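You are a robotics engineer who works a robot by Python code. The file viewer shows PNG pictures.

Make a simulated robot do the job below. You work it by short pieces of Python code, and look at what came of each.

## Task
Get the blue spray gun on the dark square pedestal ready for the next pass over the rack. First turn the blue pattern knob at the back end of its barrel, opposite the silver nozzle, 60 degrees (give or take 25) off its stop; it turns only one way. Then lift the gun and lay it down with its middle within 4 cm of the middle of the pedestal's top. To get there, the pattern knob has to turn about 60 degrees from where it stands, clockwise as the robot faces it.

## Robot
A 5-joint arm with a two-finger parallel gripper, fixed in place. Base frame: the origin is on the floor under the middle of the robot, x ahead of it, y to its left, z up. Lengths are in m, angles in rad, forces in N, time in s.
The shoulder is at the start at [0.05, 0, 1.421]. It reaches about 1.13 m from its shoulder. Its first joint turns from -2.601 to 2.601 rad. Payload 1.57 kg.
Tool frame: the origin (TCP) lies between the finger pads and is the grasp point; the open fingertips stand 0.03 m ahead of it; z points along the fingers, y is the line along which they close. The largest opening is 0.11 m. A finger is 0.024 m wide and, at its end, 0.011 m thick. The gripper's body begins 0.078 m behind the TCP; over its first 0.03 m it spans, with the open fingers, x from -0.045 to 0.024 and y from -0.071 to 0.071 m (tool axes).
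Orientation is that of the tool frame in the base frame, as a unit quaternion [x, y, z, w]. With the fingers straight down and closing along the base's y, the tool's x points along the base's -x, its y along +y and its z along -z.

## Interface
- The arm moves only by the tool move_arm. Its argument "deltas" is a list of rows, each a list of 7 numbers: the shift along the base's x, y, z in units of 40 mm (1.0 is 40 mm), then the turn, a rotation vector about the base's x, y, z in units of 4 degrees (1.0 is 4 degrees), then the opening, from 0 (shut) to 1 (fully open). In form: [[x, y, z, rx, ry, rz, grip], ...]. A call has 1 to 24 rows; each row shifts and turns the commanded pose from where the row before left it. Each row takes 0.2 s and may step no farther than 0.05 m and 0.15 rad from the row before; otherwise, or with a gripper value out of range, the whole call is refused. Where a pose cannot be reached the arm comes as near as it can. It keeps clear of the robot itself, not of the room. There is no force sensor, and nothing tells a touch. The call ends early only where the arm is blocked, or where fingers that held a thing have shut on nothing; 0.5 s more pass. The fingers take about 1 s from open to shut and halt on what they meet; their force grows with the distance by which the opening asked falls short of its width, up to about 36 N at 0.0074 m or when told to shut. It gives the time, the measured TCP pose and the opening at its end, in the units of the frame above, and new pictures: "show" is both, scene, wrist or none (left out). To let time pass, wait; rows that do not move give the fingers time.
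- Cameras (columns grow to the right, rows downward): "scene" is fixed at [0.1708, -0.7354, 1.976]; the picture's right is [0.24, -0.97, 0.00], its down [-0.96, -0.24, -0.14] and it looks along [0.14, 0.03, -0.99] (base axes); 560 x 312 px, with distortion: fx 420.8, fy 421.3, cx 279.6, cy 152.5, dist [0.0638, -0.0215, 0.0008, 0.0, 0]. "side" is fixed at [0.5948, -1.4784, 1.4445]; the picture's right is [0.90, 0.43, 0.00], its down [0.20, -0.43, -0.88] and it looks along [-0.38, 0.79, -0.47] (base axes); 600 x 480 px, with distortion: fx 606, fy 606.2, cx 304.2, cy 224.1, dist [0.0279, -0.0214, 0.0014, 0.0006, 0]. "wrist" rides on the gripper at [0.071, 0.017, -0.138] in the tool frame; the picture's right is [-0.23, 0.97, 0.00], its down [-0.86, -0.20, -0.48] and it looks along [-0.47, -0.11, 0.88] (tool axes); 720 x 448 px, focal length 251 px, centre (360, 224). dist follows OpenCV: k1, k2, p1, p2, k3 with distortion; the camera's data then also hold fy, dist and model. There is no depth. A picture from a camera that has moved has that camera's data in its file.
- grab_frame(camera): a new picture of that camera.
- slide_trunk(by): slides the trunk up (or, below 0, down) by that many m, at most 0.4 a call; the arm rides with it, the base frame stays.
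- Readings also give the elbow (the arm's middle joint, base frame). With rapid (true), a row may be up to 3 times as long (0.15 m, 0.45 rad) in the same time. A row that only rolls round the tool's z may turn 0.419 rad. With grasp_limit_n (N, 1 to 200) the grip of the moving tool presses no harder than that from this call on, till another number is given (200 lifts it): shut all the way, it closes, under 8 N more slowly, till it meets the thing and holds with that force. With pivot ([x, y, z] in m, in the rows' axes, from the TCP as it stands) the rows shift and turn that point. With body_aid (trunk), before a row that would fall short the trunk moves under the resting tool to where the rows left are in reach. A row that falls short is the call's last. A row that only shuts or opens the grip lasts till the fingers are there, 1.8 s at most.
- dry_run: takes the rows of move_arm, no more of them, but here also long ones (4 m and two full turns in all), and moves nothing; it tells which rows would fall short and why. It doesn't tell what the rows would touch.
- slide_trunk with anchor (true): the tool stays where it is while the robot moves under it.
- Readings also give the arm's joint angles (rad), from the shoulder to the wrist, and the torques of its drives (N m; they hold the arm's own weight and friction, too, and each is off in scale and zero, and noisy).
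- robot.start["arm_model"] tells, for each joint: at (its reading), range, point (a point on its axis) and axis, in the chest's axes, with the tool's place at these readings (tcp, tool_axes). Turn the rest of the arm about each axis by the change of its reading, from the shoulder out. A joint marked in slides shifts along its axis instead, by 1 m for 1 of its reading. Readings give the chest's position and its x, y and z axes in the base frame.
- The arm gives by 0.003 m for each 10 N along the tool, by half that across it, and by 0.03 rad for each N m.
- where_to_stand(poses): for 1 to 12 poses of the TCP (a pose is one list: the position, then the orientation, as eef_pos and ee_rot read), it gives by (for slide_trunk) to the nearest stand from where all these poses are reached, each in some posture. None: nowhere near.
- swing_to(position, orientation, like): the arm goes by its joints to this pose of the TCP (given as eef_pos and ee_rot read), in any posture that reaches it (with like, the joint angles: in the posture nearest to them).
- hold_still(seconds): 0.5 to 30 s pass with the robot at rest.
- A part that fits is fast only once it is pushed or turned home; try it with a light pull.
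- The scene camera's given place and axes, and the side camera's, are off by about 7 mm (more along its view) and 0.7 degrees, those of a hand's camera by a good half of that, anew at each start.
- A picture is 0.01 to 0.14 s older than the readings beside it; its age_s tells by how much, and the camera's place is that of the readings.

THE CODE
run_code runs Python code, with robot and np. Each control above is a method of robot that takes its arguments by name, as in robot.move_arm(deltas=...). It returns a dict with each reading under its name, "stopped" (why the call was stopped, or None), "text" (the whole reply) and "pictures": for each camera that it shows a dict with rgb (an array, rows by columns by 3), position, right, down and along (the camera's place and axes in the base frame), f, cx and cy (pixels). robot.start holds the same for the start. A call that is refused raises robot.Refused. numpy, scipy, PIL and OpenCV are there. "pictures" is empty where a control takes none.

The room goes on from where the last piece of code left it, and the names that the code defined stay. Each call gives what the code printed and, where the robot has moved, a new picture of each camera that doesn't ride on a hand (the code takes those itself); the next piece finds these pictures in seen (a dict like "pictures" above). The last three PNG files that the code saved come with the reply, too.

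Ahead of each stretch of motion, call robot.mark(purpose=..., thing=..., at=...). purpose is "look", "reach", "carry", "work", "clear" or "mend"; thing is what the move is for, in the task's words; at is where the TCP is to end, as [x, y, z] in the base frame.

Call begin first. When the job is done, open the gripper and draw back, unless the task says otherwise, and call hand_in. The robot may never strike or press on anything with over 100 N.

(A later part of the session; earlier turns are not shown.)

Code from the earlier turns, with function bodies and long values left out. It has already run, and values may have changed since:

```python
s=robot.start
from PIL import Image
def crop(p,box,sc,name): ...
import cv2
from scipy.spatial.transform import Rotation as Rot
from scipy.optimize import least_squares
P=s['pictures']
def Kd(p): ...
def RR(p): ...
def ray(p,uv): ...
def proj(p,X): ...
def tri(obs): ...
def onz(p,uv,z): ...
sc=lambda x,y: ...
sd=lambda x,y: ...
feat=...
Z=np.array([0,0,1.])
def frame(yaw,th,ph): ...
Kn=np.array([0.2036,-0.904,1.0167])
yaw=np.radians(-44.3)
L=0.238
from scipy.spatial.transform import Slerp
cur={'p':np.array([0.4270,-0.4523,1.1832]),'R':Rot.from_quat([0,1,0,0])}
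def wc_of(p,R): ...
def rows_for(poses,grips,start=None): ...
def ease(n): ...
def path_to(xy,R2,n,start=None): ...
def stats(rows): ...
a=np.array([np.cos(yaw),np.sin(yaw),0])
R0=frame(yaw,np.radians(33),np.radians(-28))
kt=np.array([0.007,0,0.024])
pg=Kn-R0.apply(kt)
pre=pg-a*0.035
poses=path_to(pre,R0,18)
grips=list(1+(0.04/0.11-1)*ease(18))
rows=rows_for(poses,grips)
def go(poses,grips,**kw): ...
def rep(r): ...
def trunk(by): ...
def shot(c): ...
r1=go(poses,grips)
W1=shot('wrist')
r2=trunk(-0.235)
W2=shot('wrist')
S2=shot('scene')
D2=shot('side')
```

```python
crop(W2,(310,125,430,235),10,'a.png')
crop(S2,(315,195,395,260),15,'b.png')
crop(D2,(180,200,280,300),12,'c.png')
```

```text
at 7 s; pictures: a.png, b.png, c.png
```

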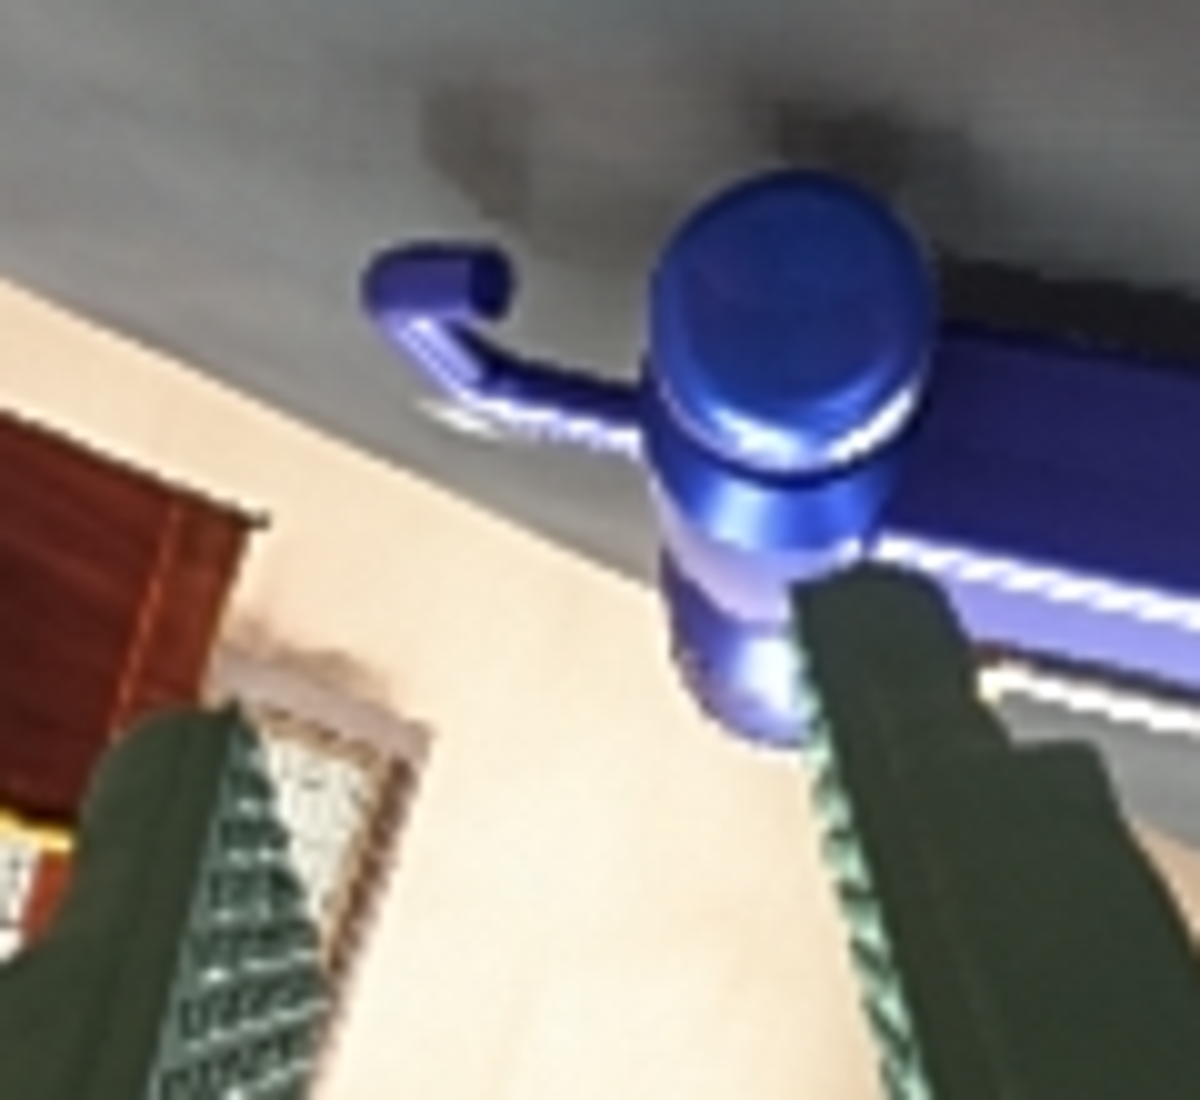

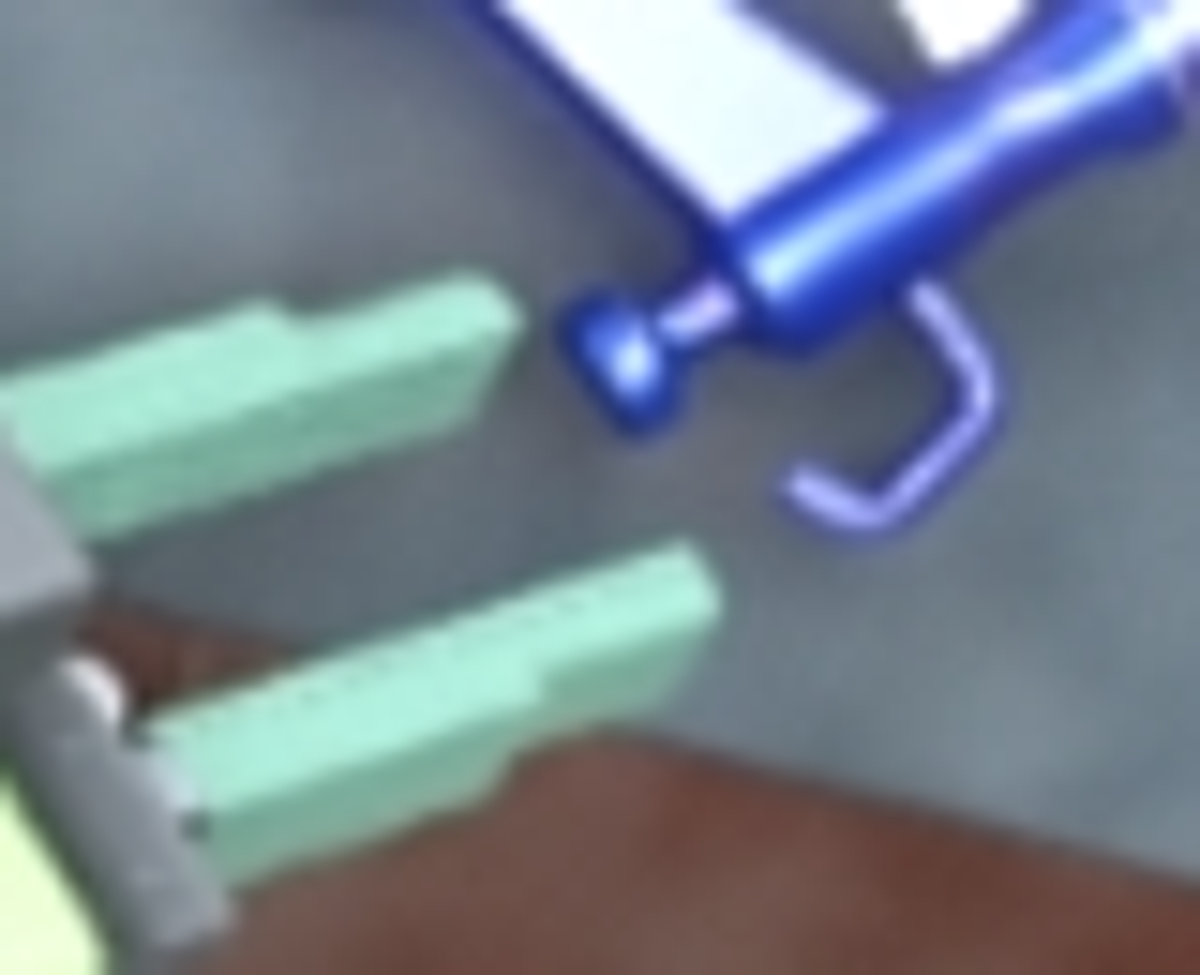

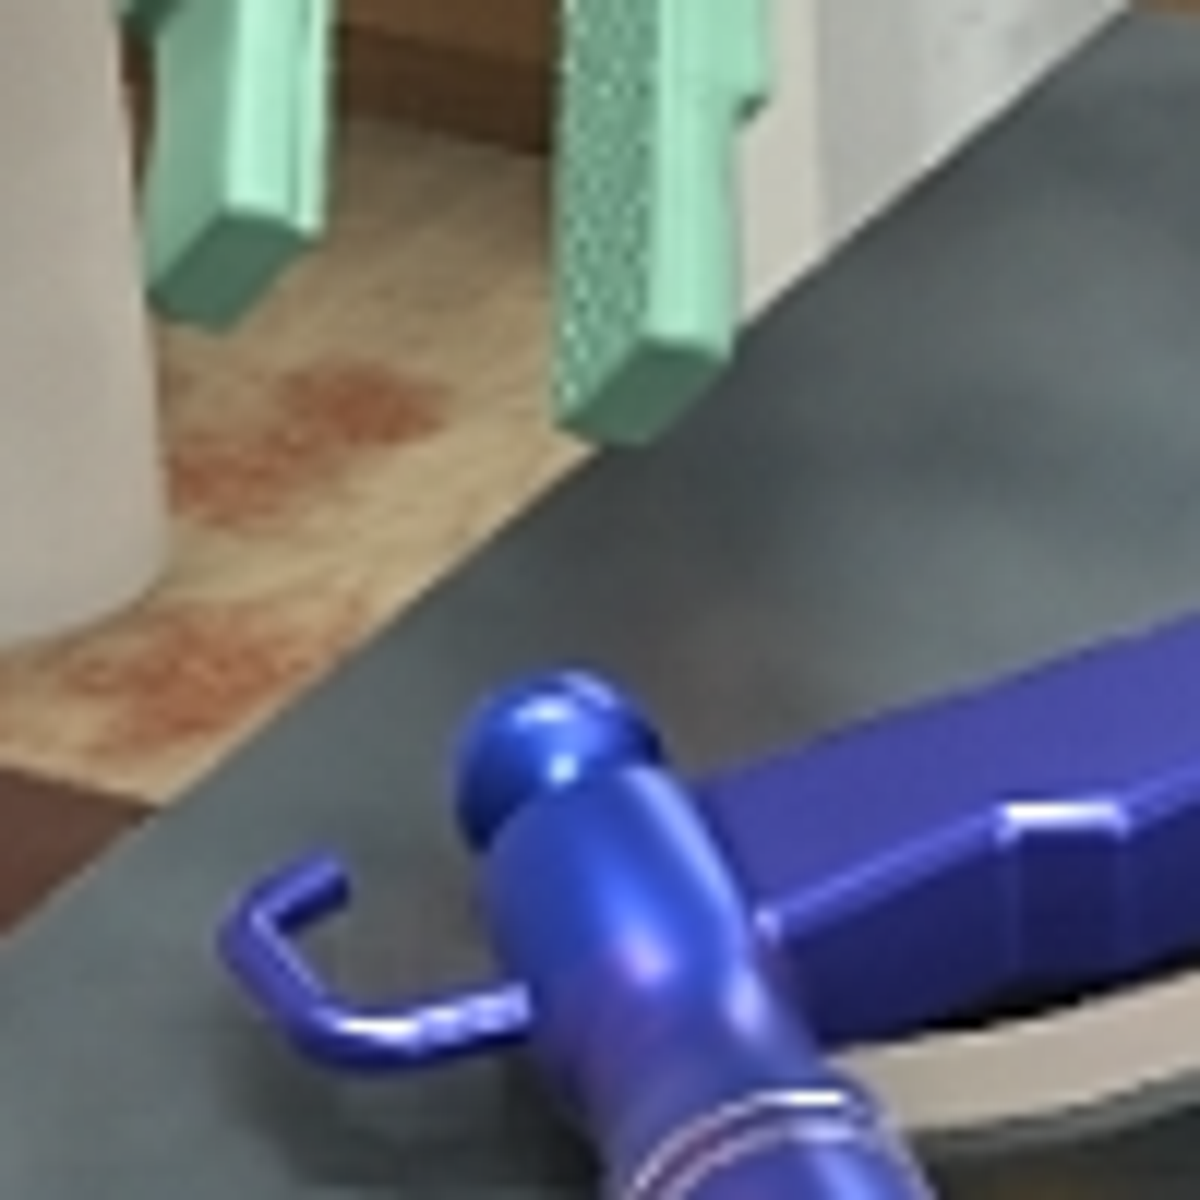

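```python
def cv_(x0,y0,k): return lambda x,y:(x0+x/k-.5,y0+y/k-.5)
def pose_of(r): return np.array(r['eef_pos']),Rot.from_quat(r['ee_rot']),r['gripper_width']
views={'S':('scene',P['scene']),'D':('side',P['side']),'W0':('wrist',P['wrist']),'W1':('wrist',W1),'W2':('wrist',W2)}
obs=[]
for k,(u,v) in feat.items():
    sg=0.5 if k[0]=='b' and len(k)==2 or k=='knob' else 1.0
    obs+= [('S',k,u,sg),('D',k,v,sg)]
obs.append(('S','b4',cv_(320,150,12)(202,480),.5))
f=cv_(0,0,4)
for k,u in dict(b1=(469,904),b2=(79,992),b4=(28,349),c_far_front=(100,1110),c_left_near=(968,934),brass=(160,492),bend=(100,686)).items(): obs.append(('W0',k,f(*u),.6 if len(k)==2 else 1.3))
f=cv_(0,0,2)
for k,u in dict(b3=(813,14),b2=(943,172),b1=(1207,96),c_far_front=(925,211),brass2=(914,37),noz=(867,95)).items(): obs.append(('W1',k,f(*u),.6 if len(k)==2 else 1.3))
for k,u in dict(b4=(978,326),b1=(1108,443),b2=(872,413),c_far_back=(541,263),brass=(1104,408)).items(): obs.append(('W2',k,f(*u),.8 if len(k)==2 else 1.5))
f=cv_(310,125,10)
for k,u in dict(knob=(792,330),hooktip=(490,283),hook=(392,290)).items(): obs.append(('W2',k,f(*u),.7))
fobs=[]
q0,q2=pose_of(s),pose_of(r2)
for sx,sy,u in [(1,-1,(235,703)),(1,1,(790,588)),(-1,-1,(335,975))]: fobs.append(('W2',q2,sx,sy,0,f(*u),.7))
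f=cv_(190,150,4)
for sx,sy,u in [(-1,-1,(435,320)),(1,-1,(393,220)),(-1,1,(1000,200)),(1,1,(993,90))]: fobs.append(('W0',q0,sx,sy,0,f(*u),1))
f=cv_(315,195,15)
for sx,sy,u in [(-1,1,(527,320)),(1,1,(465,428)),(-1,-1,(690,537))]: fobs.append(('S',q2,sx,sy,0,f(*u),.5))
f=cv_(180,200,12)
for sx,sy,u in [(-1,-1,(322,232)),(1,-1,(225,332)),(-1,1,(648,335)),(1,1,(555,425))]: fobs.append(('D',q2,sx,sy,0,f(*u),.5))
f=cv_(440,0,8)
for sx,sy,o,u in [(1,-1,.009,(170,850)),(-1,-1,.009,(300,858)),(-1,1,0,(410,710))]: fobs.append(('D',q0,sx,sy,o,f(*u),1))
def corr(p,e):
    R=RR(p); q=dict(p); q['position']=p['position']+R.T@e[:3]; R2=Rot.from_rotvec(e[3:6]).as_matrix()@R
    q['right'],q['down'],q['along']=R2; return q
def BA():
    names=sorted({o[1] for o in obs}); X0=[tri([(views[o[0]][1],o[2]) for o in obs if o[1]==k])[0] for k in names]
    ci={'scene':0,'side':6,'wrist':12}
    def res(x):
        C={v:corr(p,x[ci[c]:ci[c]+6]) for v,(c,p) in views.items()}; X=dict(zip(names,x[20:].reshape(-1,3))); r=[]
        for v,k,u,sg in obs: r+=list((proj(C[v],X[k])[0]-u)/sg)
        for v,(p,R,w),sx,sy,o,u,sg in fobs: r+=list((proj(C[v],p+R.apply([sx*x[18],sy*(w/2+o),x[19]]))[0]-u)/sg)
        for c,i in ci.items():
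            m=.55 if c=='wrist' else 1
            r+=list(x[i:i+3]/(np.array([.004,.004,.007])*m))+list(x[i+3:i+6]/(.008*m))
        r+=[(x[18]-.0115)/.001,(x[19]-.03)/.0007]
        zb=[X[k][2] for k in ('b1','b2','b3','b4')]; r+=list((np.array(zb)-np.mean(zb))/.0003)
        zc=[X[k][2] for k in names if k.startswith('c_')]; r+=list((np.array(zc)-np.mean(zc))/.0003)
        return np.array(r)
    so=least_squares(res,np.r_[np.zeros(18),.0115,.03,np.ravel(X0)],x_scale=.001,loss='soft_l1')
    x=so.x; cov=np.linalg.inv(so.jac.T@so.jac); sdv=np.sqrt(np.diag(cov))
    E={c:x[i:i+6] for c,i in ci.items()}; X=dict(zip(names,x[20:].reshape(-1,3)))
    print(E,x[18:20],'rms',np.sqrt(np.mean(so.fun**2)))
    for i,k in enumerate(names): print(k,X[k],sdv[20+3*i:23+3*i])
    rr=so.fun[:2*(len(obs)+len(fobs))].reshape(-1,2)
    for o,e in zip(obs+fobs,rr):
        if np.abs(e).max()>1.5: print('big',o[0],o[1] if isinstance(o[1],str) else o[2:4],e)
    return E,X
E,X=BA()
```

```text
{'scene': array([-0.0035, -0.0009, -0.0043, -0.0048,  0.0068, -0.0049]), 'side': array([ 0.0004,  0.0016,  0.01  , -0.0021, -0.0046,  0.0021]), 'wrist': array([-0.0022,  0.0007, -0.0059,  0.0023,  0.002 ,  0.0032])} [0.0116 0.0298] rms 0.7642052859945824
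b1 [ 0.4491 -0.8391  0.995 ] [0.0008 0.001  0.0007]
b2 [ 0.4486 -1.0182  0.995 ] [0.001  0.0011 0.0008]
b3 [ 0.2593 -1.0184  0.9951] [0.0008 0.001  0.0007]
b4 [ 0.2599 -0.8387  0.995 ] [0.0008 0.0008 0.0007]
bend [ 0.3469 -0.8786  1.013 ] [0.0012 0.0019 0.0015]
brass [ 0.3059 -0.8051  1.0127] [0.0012 0.002  0.0013]
brass2 [ 0.2988 -0.9572  1.013 ] [0.0012 0.0013 0.0013]
c_far_back [ 0.1513 -1.0677  0.9918] [0.0013 0.0016 0.001 ]
c_far_front [ 0.5042 -1.0689  0.9917] [0.0015 0.0016 0.001 ]
c_left_near [ 0.5037 -0.6611  0.9918] [0.0014 0.0019 0.0011]
c_near_back [ 0.1533 -0.6604  0.9918] [0.0019 0.0022 0.0011]
hook [ 0.1911 -0.9357  1.0117] [0.001  0.0015 0.0008]
hooktip [ 0.1929 -0.9222  1.0112] [0.001  0.0015 0.0008]
knob [ 0.2046 -0.8941  1.012 ] [0.0007 0.0009 0.0006]
noz [ 0.3132 -1.0014  1.0236] [0.0012 0.0014 0.0013]
big D c_left_near [0.1523 1.679 ]
big S brass [-2.0797  0.1069]
big W0 brass [4.8166 0.4194]
big W2 brass [-1.6492  0.3023]
big W2 (1, 1) [-3.5373  0.6311]
big W0 (-1, -1) [ 1.54  -0.672]
big W0 (1, -1) [ 1.5465 -2.0091]
big W0 (1, 1) [-0.4351 -1.9068]
at 7 s; pictures: none, as the robot has not moved
```

```python
cur['p']=cur['p']+[-0.0003,0.0009,-0.0001]
Kn=X['knob'].copy(); d=X['noz']-Kn; yaw=np.arctan2(d[1],d[0]); print(np.degrees(yaw))
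a=np.array([np.cos(yaw),np.sin(yaw),0]); n=np.cross(Z,a)
Wc=corr(W2,E['wrist']); print('diam',28.5*((Kn-Wc['position'])@Wc['along'])/Wc['f'])
kt=np.array([0.008,0,0.025])
Rg=frame(yaw,np.radians(34.5),np.radians(-28)); pg=Kn-Rg.apply(kt)
by=wc_of(pg,Rg)[2]-wc_of(cur['p'],cur['R'])[2]; print(pg,by)
print('lowest',(cur['p']+cur['R'].apply([.012,.031,.03]))[2]+by, 'body',(cur['p']+cur['R'].apply([.024,.071,-.078]))[2]+by,'cam',cur['p']+cur['R'].apply([.095,.04,-.125])+[0,0,by])
robot.mark(purpose='reach',thing='blue pattern knob',at=[float(v) for v in pg])
r3=trunk(by)
W3=shot('wrist');S3=shot('scene');D3=shot('side')
crop(W3,(310,150,430,260),10,'a.png')
crop(S3,(315,195,395,260),15,'b.png')
crop(D3,(180,210,280,310),12,'c.png')
print((proj(corr(W3,E['wrist']),Kn)[0]+.5-[310,150])*10)
```

```text
-44.684186601782386
diam 0.02392301455504874
[ 0.2    -0.8758  1.0304] -0.0367163767293337
lowest 0.9970660686294099 body 1.0213370545018468 cam [ 0.0816 -0.7302  1.0059]
t: 8.4
eef_pos: [0.173, -0.8626, 1.0354]
ee_rot: [0.214, 0.834, -0.371, 0.348]
gripper_width: 0.0392
joint angles: [1.538, 0.0, 0.0, 0.159, 0.688, -0.674, -1.377]
joint torques: [0.38, -0.09, 0.1, 0.37, 0.47, 0.58, -0.05]
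elbow: [0.0685, -0.5757, 1.1526]
trunk travel left (down, up): [-0.644, 0.326]
chest position: [-0.0012, 0.0002, 1.1491]
chest axes: [[1.0, 0.0, 0.0002], [0.0, 1.0, 0.0], [-0.0002, 0.0, 1.0]]
stopped None err p [ 0.0002 -0.0017  0.0005] err R deg [0.0678 0.1038 0.0639]
[643.1662 482.6387]
at 8 s; pictures: scene, side, a.png, b.png, c.png
```

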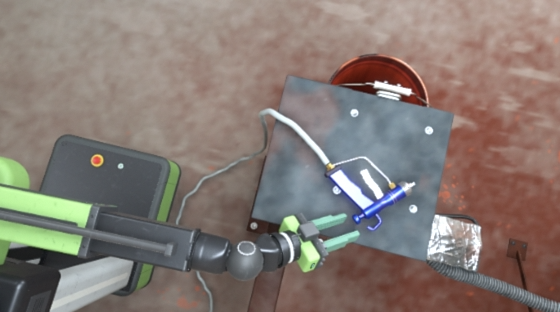

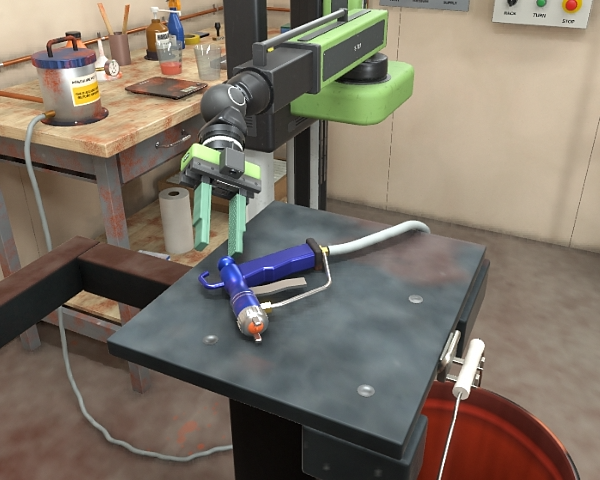

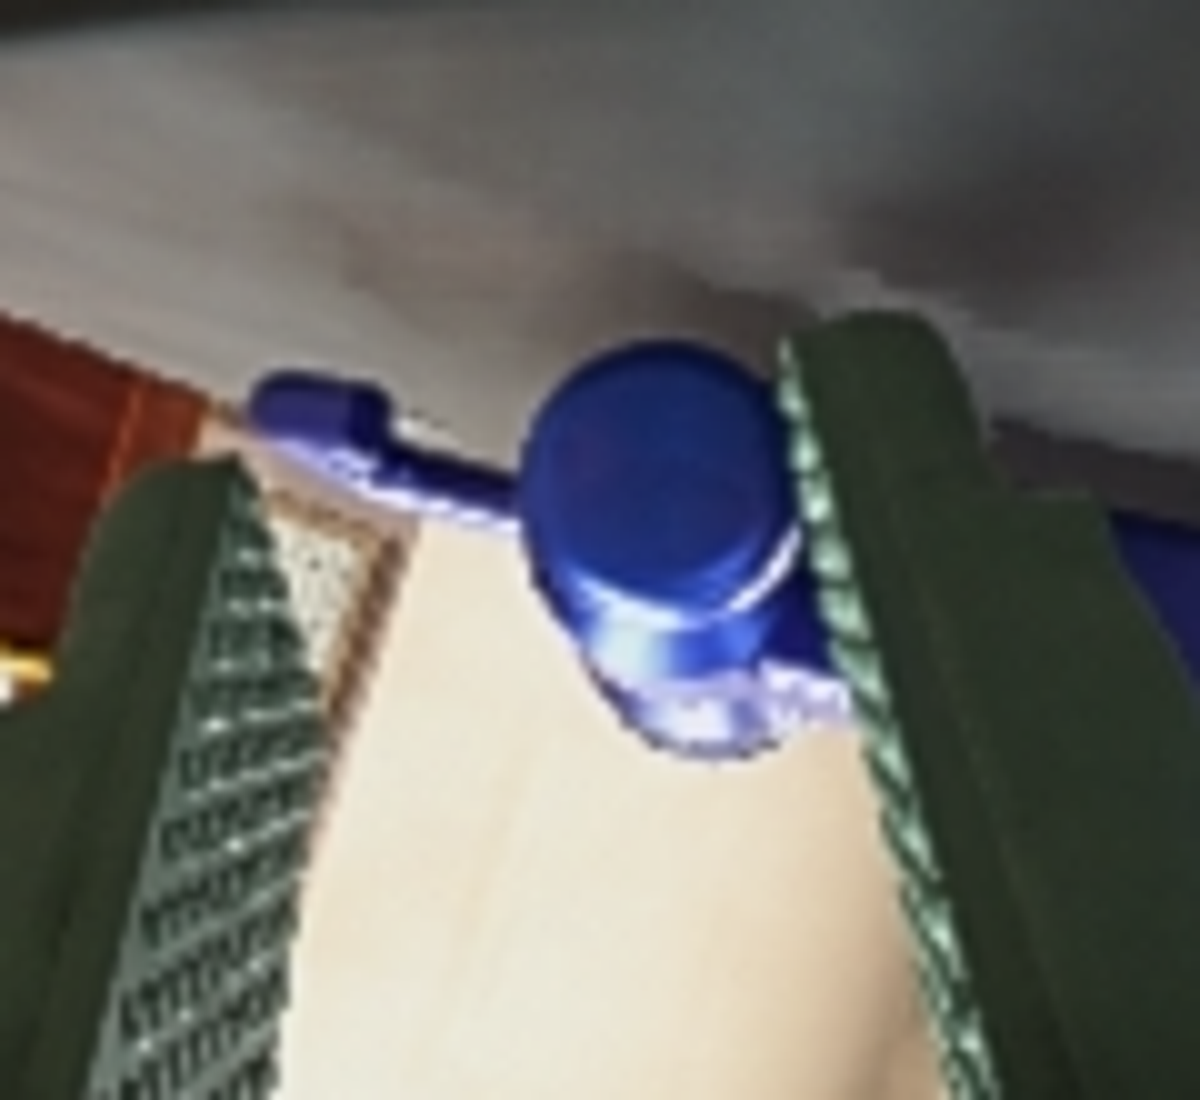

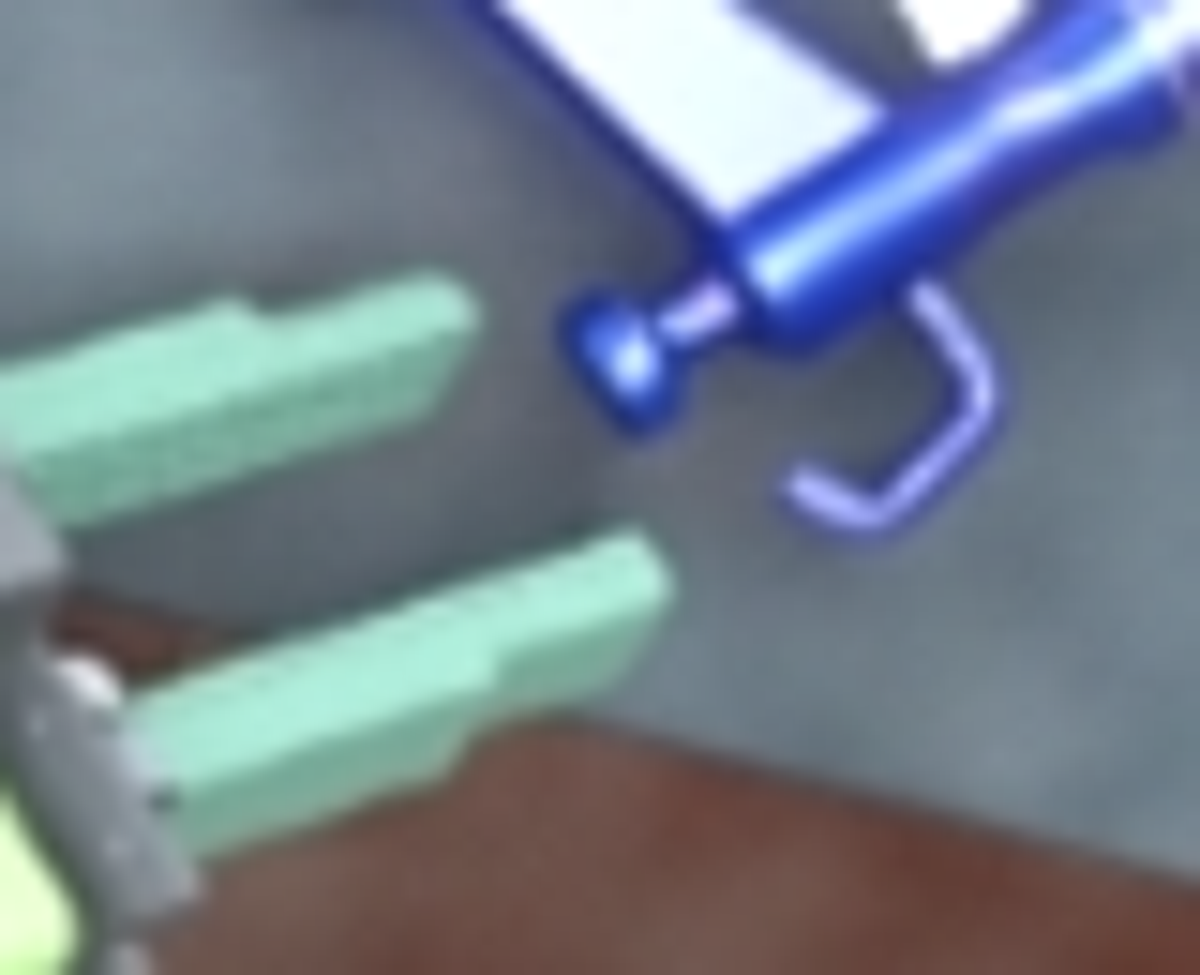

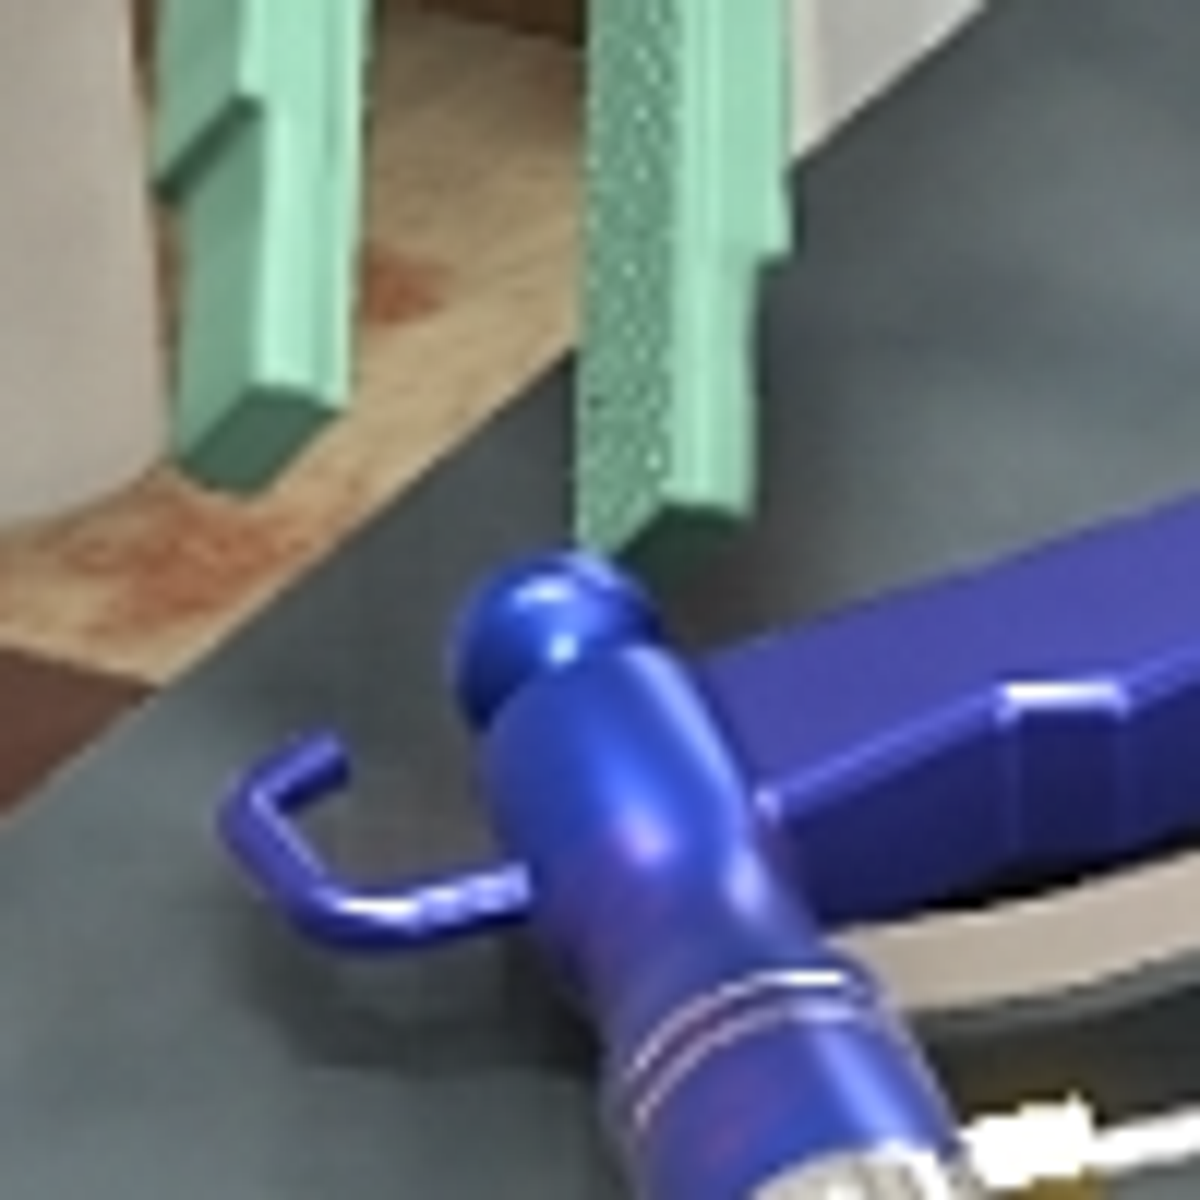

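```python
mp=np.mean([q[1].inv().apply(w_['position']-q[0]) for q,w_ in [(q0,P['wrist']),(pose_of(r1),W1),(pose_of(r2),W2),(pose_of(r3),W3)]],axis=0)
mR=Rot.concatenate([q[1].inv()*Rot.from_matrix(RR(w_).T) for q,w_ in [(q0,P['wrist']),(pose_of(r2),W2),(pose_of(r3),W3)]]).mean()
def wcam(w_,p,R):
    q=dict(w_); q['position']=p+R.apply(mp); q['right'],q['down'],q['along']=(R*mR).as_matrix().T; return q
c3=(cur['p'].copy(),cur['R'],0.0398); c2=(cur['p']-[0,0,by],cur['R'],0.0398); c1=(c2[0]+[0,0,.235],cur['R'],.0398); c0=(np.array([0.4267,-0.4514,1.1831]),Rot.from_quat([0,1,0,0]),.11)
views.update(W0=('wrist',wcam(P['wrist'],*c0[:2])),W1=('wrist',wcam(W1,*c1[:2])),W2=('wrist',wcam(W2,*c2[:2])),W3=('wrist',wcam(W3,*c3[:2])))
fobs=[(o[0],c0 if o[1] is q0 else c2)+o[2:] for o in fobs]
obs=[o for o in obs if not(o[1]=='brass' and o[0][0]=='W')]
f=cv_(310,150,10)
obs+=[('W3','knob',f(665,487),.6),('W3','hooktip',f(368,412),.8),('W3','hook',f(280,408),.8)]
fobs+=[('W3',c3,1,-1,0,f(237,455),.7),('W3',c3,1,1,0,f(784,335),.7)]
f=cv_(315,195,15)
for sx,sy,u in [(-1,1,(483,315)),(1,1,(428,412)),(-1,-1,(643,527))]: fobs.append(('S',c3,sx,sy,0,f(*u),.5))
f=cv_(180,210,12)
for sx,sy,u in [(-1,-1,(346,408)),(1,-1,(252,496)),(-1,1,(665,502))]: fobs.append(('D',c3,sx,sy,0,f(*u),.5))
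E,X=BA()
Kn=X['knob'].copy(); d=X['noz']-Kn; yaw=np.arctan2(d[1],d[0]); print(np.degrees(yaw))
a=np.array([np.cos(yaw),np.sin(yaw),0]); n=np.cross(Z,a)
from scipy.optimize import brentq
def knob_pose(K,ph):
    h=wc_of(cur['p'],cur['R'])[2]
    th=brentq(lambda t:(K-frame(yaw,t,np.radians(ph)).apply(kt+[0,0,L]))[2]-h,.1,1.3)
    R=frame(yaw,th,np.radians(ph)); return K-R.apply(kt),R,np.degrees(th)
for ph in (-28,-14,0,15,25,31):
    p,R,th=knob_pose(Kn,ph)
    print(ph,round(th,1),'tip low',min((p+R.apply([.012,y,.03]))[2] for y in(-.023,.023)).round(4),'body',min((p+R.apply([.024,y,-.078]))[2] for y in(-.071,.071)).round(4),'cam',p+R.apply(mp),'hook in tool',R.inv().apply(X['hooktip']-p))
```

```text
{'scene': array([-0.0052, -0.001 , -0.0054, -0.0043,  0.0051, -0.0048]), 'side': array([-0.0011,  0.0013,  0.01  , -0.0022, -0.0061,  0.0028]), 'wrist': array([-0.0036,  0.0008, -0.0071,  0.0019,  0.0005,  0.0041])} [0.0114 0.0292] rms 0.6373887444994588
b1 [ 0.4488 -0.8393  0.9956] [0.0008 0.001  0.0008]
b2 [ 0.4483 -1.0186  0.9957] [0.001  0.0011 0.0008]
b3 [ 0.2591 -1.0189  0.9958] [0.0008 0.001  0.0008]
b4 [ 0.2588 -0.8385  0.9958] [0.0008 0.0008 0.0008]
bend [ 0.3464 -0.8788  1.0137] [0.0012 0.0018 0.0014]
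brass [ 0.3081 -0.809   1.0148] [0.0016 0.0022 0.0021]
brass2 [ 0.2985 -0.9577  1.0137] [0.0012 0.0014 0.0013]
c_far_back [ 0.151  -1.068   0.9923] [0.0013 0.0016 0.0011]
c_far_front [ 0.5039 -1.0692  0.9923] [0.0014 0.0015 0.0011]
c_left_near [ 0.5034 -0.6609  0.9924] [0.0014 0.0019 0.0011]
c_near_back [ 0.1532 -0.6604  0.9923] [0.002  0.0023 0.0011]
hook [ 0.191  -0.9361  1.0121] [0.001  0.0015 0.0007]
hooktip [ 0.1926 -0.9227  1.0116] [0.001  0.0015 0.0008]
knob [ 0.2043 -0.8943  1.0123] [0.0007 0.001  0.0007]
noz [ 0.3129 -1.002   1.0243] [0.0012 0.0014 0.0013]
big D c_left_near [0.0594 1.6269]
big W2 (1, -1) [ 1.9225 -0.3126]
big W2 (1, 1) [-1.8663 -0.2392]
big W0 (-1, -1) [1.6472 0.2342]
big W0 (1, -1) [ 1.9964 -0.2571]
big W0 (-1, 1) [-1.0423  1.9815]
big W0 (1, 1) [-1.8061  0.5716]
big W3 (1, -1) [ 1.6368 -0.5984]
-44.75486926402803
-28 34.4 tip low 0.9961 body 1.0187 cam [ 0.1071 -0.75    1.0388] hook in tool [ 0.0129 -0.0248  0.0426]
-14 30.7 tip low 1.0009 body 1.0328 cam [ 0.0985 -0.7557  1.0355] hook in tool [ 0.0085 -0.0274  0.0389]
0 29.7 tip low 1.0063 body 1.0494 cam [ 0.0937 -0.7598  1.0374] hook in tool [ 0.0028 -0.0285  0.0355]
15 30.9 tip low 1.0005 body 1.0317 cam [ 0.0884 -0.7659  1.0447] hook in tool [-0.0037 -0.0277  0.0316]
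25 33.3 tip low 0.997 body 1.0215 cam [ 0.0832 -0.7732  1.0525] hook in tool [-0.0079 -0.0261  0.0285]
31 35.7 tip low 0.9952 body 1.0161 cam [ 0.0788 -0.7799  1.0583] hook in tool [-0.0102 -0.0248  0.0263]
at 8 s; pictures: none, as the robot has not moved
```

```python
pg,Rg,_=knob_pose(Kn,-28)
k0=cur['p']+cur['R'].apply(kt); dk=Kn-k0; print(dk@a,dk@n,dk[2])
sl=Slerp([0,1],Rot.concatenate([cur['R'],Rg])); h=wc_of(cur['p'],cur['R'])[2]
ua=[.04,.12,.25,.42,.6,.78,.92,1]; un=[.2,.55,.85,1,1,1,1,1]; ur=[0,.1,.4,.75,1,1,1,1]
poses=[]
for x1,x2,x3 in zip(ua,un,ur):
    R=sl(x3); p=k0+a*(dk@a)*x1+n*(dk@n)*x2-R.apply(kt); p[2]=h+R.apply([0,0,L])[2]; poses.append((p,R))
grips=[0.0305/.11]*8
print(robot.dry_run(deltas=rows_for(poses,grips))['text'])
robot.mark(purpose='reach',thing='blue pattern knob',at=[float(v) for v in pg])
r4=go(poses,grips)
def three(tag=None):
    W,S,D=shot('wrist'),shot('scene'),shot('side')
    crop(W,(305,140,425,250),10,'a.png');crop(S,(320,190,400,255),15,'b.png');crop(D,(180,215,280,315),12,'c.png'); return W,S,D
W4,S4,D4=three()
print((proj(corr(wcam(W4,cur['p'],cur['R']),E['wrist']),Kn)[0]+.5-[305,140])*10)
```

```text
0.029204723529914257 0.007881787388746021 -0.004696482534938928
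every row is in reach
t: 10.4
eef_pos: [0.2, -0.8758, 1.0298]
ee_rot: [0.221, 0.838, -0.37, 0.335]
gripper_width: 0.03
joint angles: [1.492, 0.0, 0.0, 0.176, 0.59, -0.648, -1.276]
joint torques: [-0.21, -0.08, 0.11, 0.14, 0.35, 0.71, -0.01]
elbow: [0.1007, -0.5937, 1.1512]
joints allow a turn about the tool's z of: [4.189, -1.745]
trunk travel left (down, up): [-0.644, 0.326]
chest position: [-0.0012, 0.0002, 1.1496]
chest axes: [[1.0, 0.0, 0.0002], [0.0, 1.0, 0.0], [-0.0002, 0.0, 1.0]]
stopped None err p [ 0.0003  0.0002 -0.0008] err R deg [0.056  0.2859 0.1046]
[570.1461 558.5861]
at 10 s; pictures: scene, side, a.png, b.png, c.png
```

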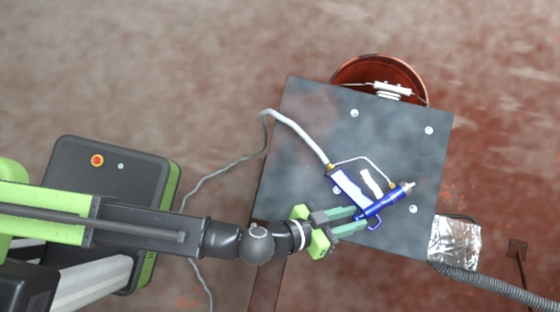

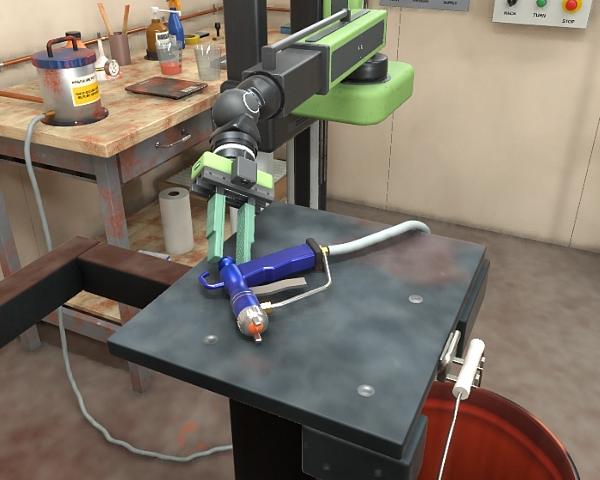

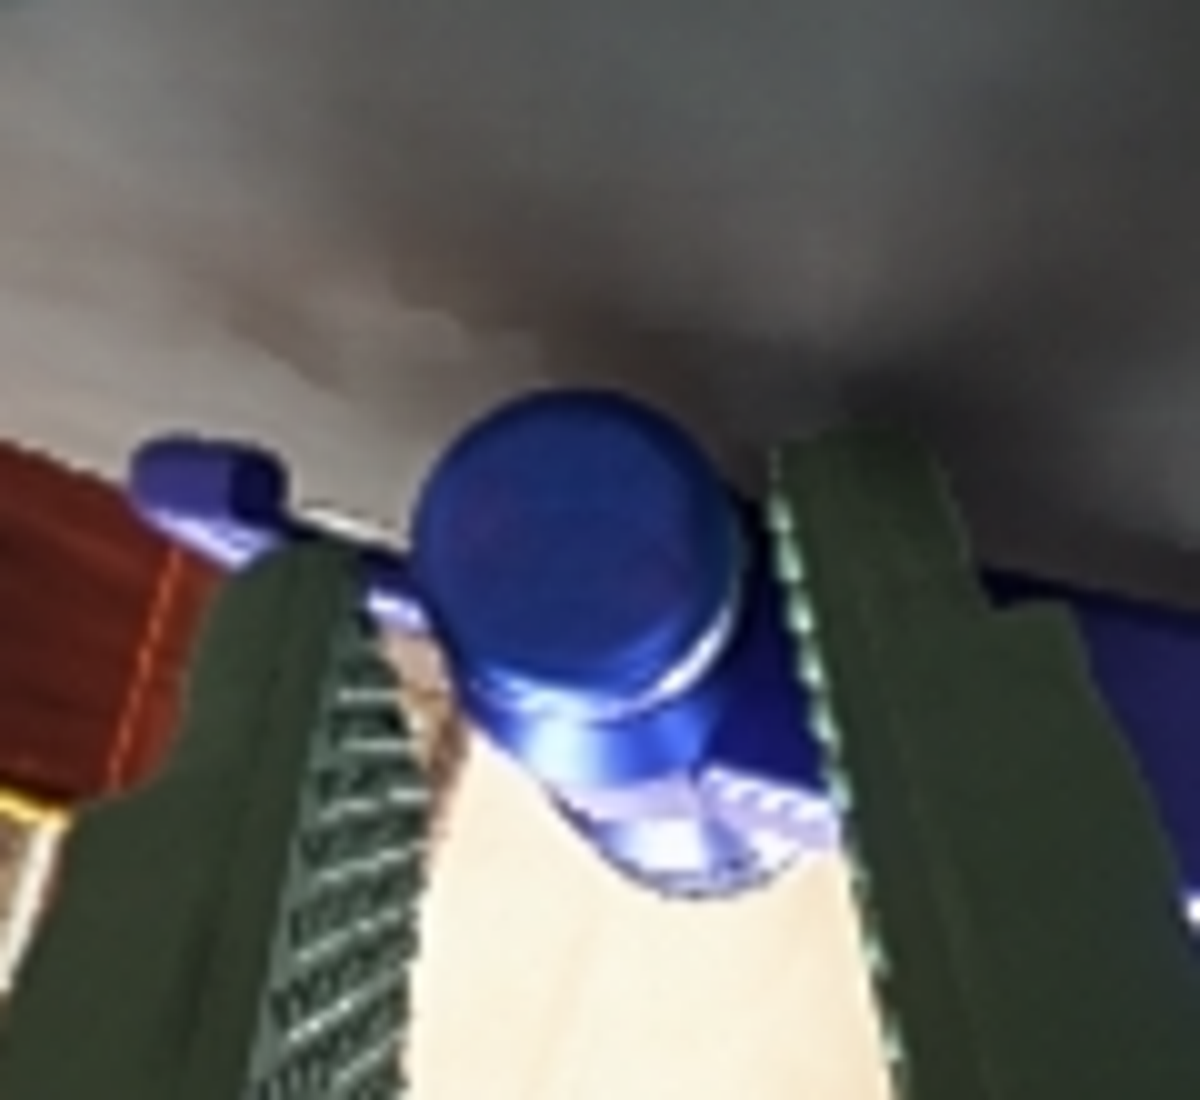

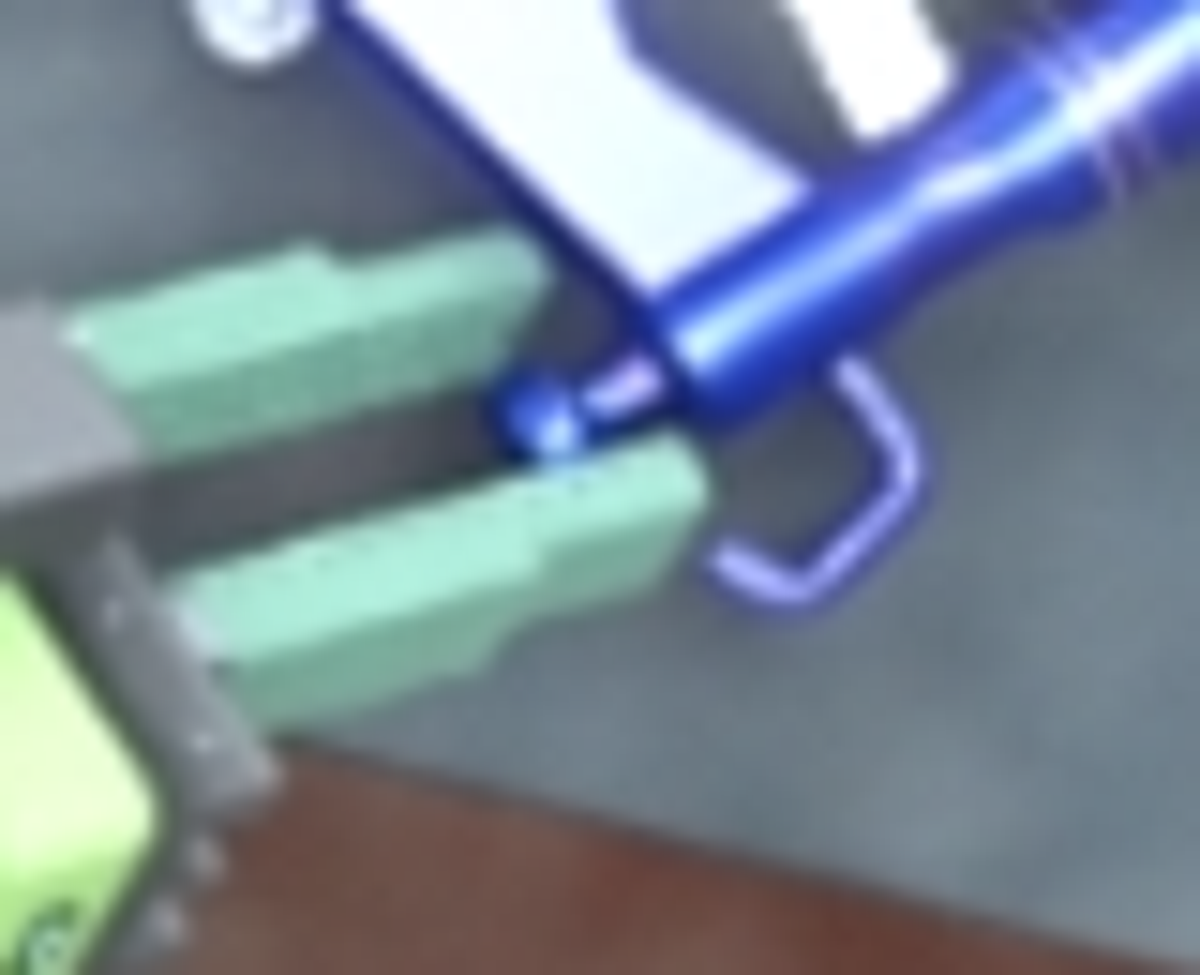

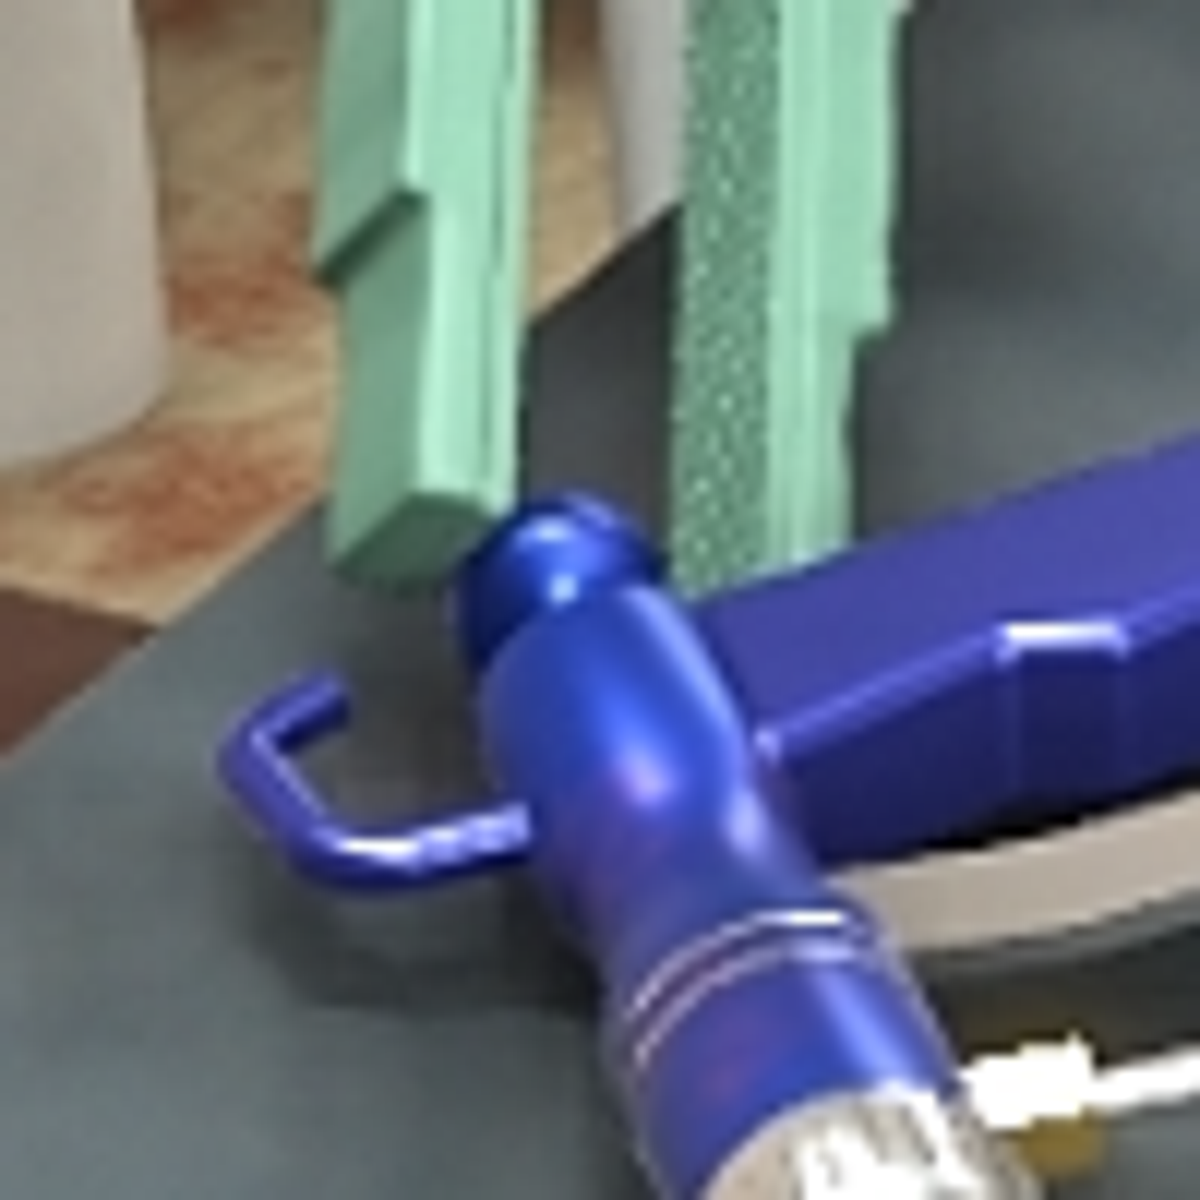

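```python
robot.mark(purpose='reach',thing='blue pattern knob',at=[float(v) for v in pg])
r5=go([(cur['p'],cur['R'])],[0],grasp_limit_n=18)
W5,S5,D5=three()
def avg(c,N=12): return np.mean([shot(c)['rgb'].astype(float) for _ in range(N)],axis=0)
A5=avg('wrist')
def enh(A,cx=363,cy=195,r=22,k=20):
    c=A[cy-r:cy+r,cx-r:cx+r]; v=(c[...,0]-c[...,1])/(c[...,2]+10); m=v[r-9:r+9,r-9:r+9]; lo,hi=np.percentile(m,[1,99])
    g=np.clip((v-lo)/(hi-lo),0,1)*255
    return np.hstack([cv2.resize(np.clip(c*2,0,255).astype(np.uint8),None,fx=k,fy=k,interpolation=cv2.INTER_CUBIC),cv2.resize(np.dstack([g]*3).astype(np.uint8),None,fx=k,fy=k,interpolation=cv2.INTER_CUBIC)])
Image.fromarray(enh(A5,k=14)).save('b.png')
```

```text
t: 10.9
eef_pos: [0.2, -0.8758, 1.0297]
ee_rot: [0.221, 0.838, -0.37, 0.335]
gripper_width: 0.0235
joint angles: [1.492, 0.0, 0.0, 0.176, 0.59, -0.649, -1.276]
joint torques: [0.29, -0.09, 0.12, 0.52, 0.36, 0.81, -0.05]
elbow: [0.1007, -0.5937, 1.1512]
joints allow a turn about the tool's z of: [4.189, -1.745]
trunk travel left (down, up): [-0.644, 0.326]
chest position: [-0.0011, 0.0002, 1.1496]
chest axes: [[1.0, 0.0, 0.0002], [0.0, 1.0, 0.0], [-0.0002, 0.0, 1.0]]
stopped None err p [ 0.0003  0.0002 -0.0009] err R deg [0.056  0.2859 0.1046]
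at 11 s; pictures: scene, side, a.png, c.png, b.png
```

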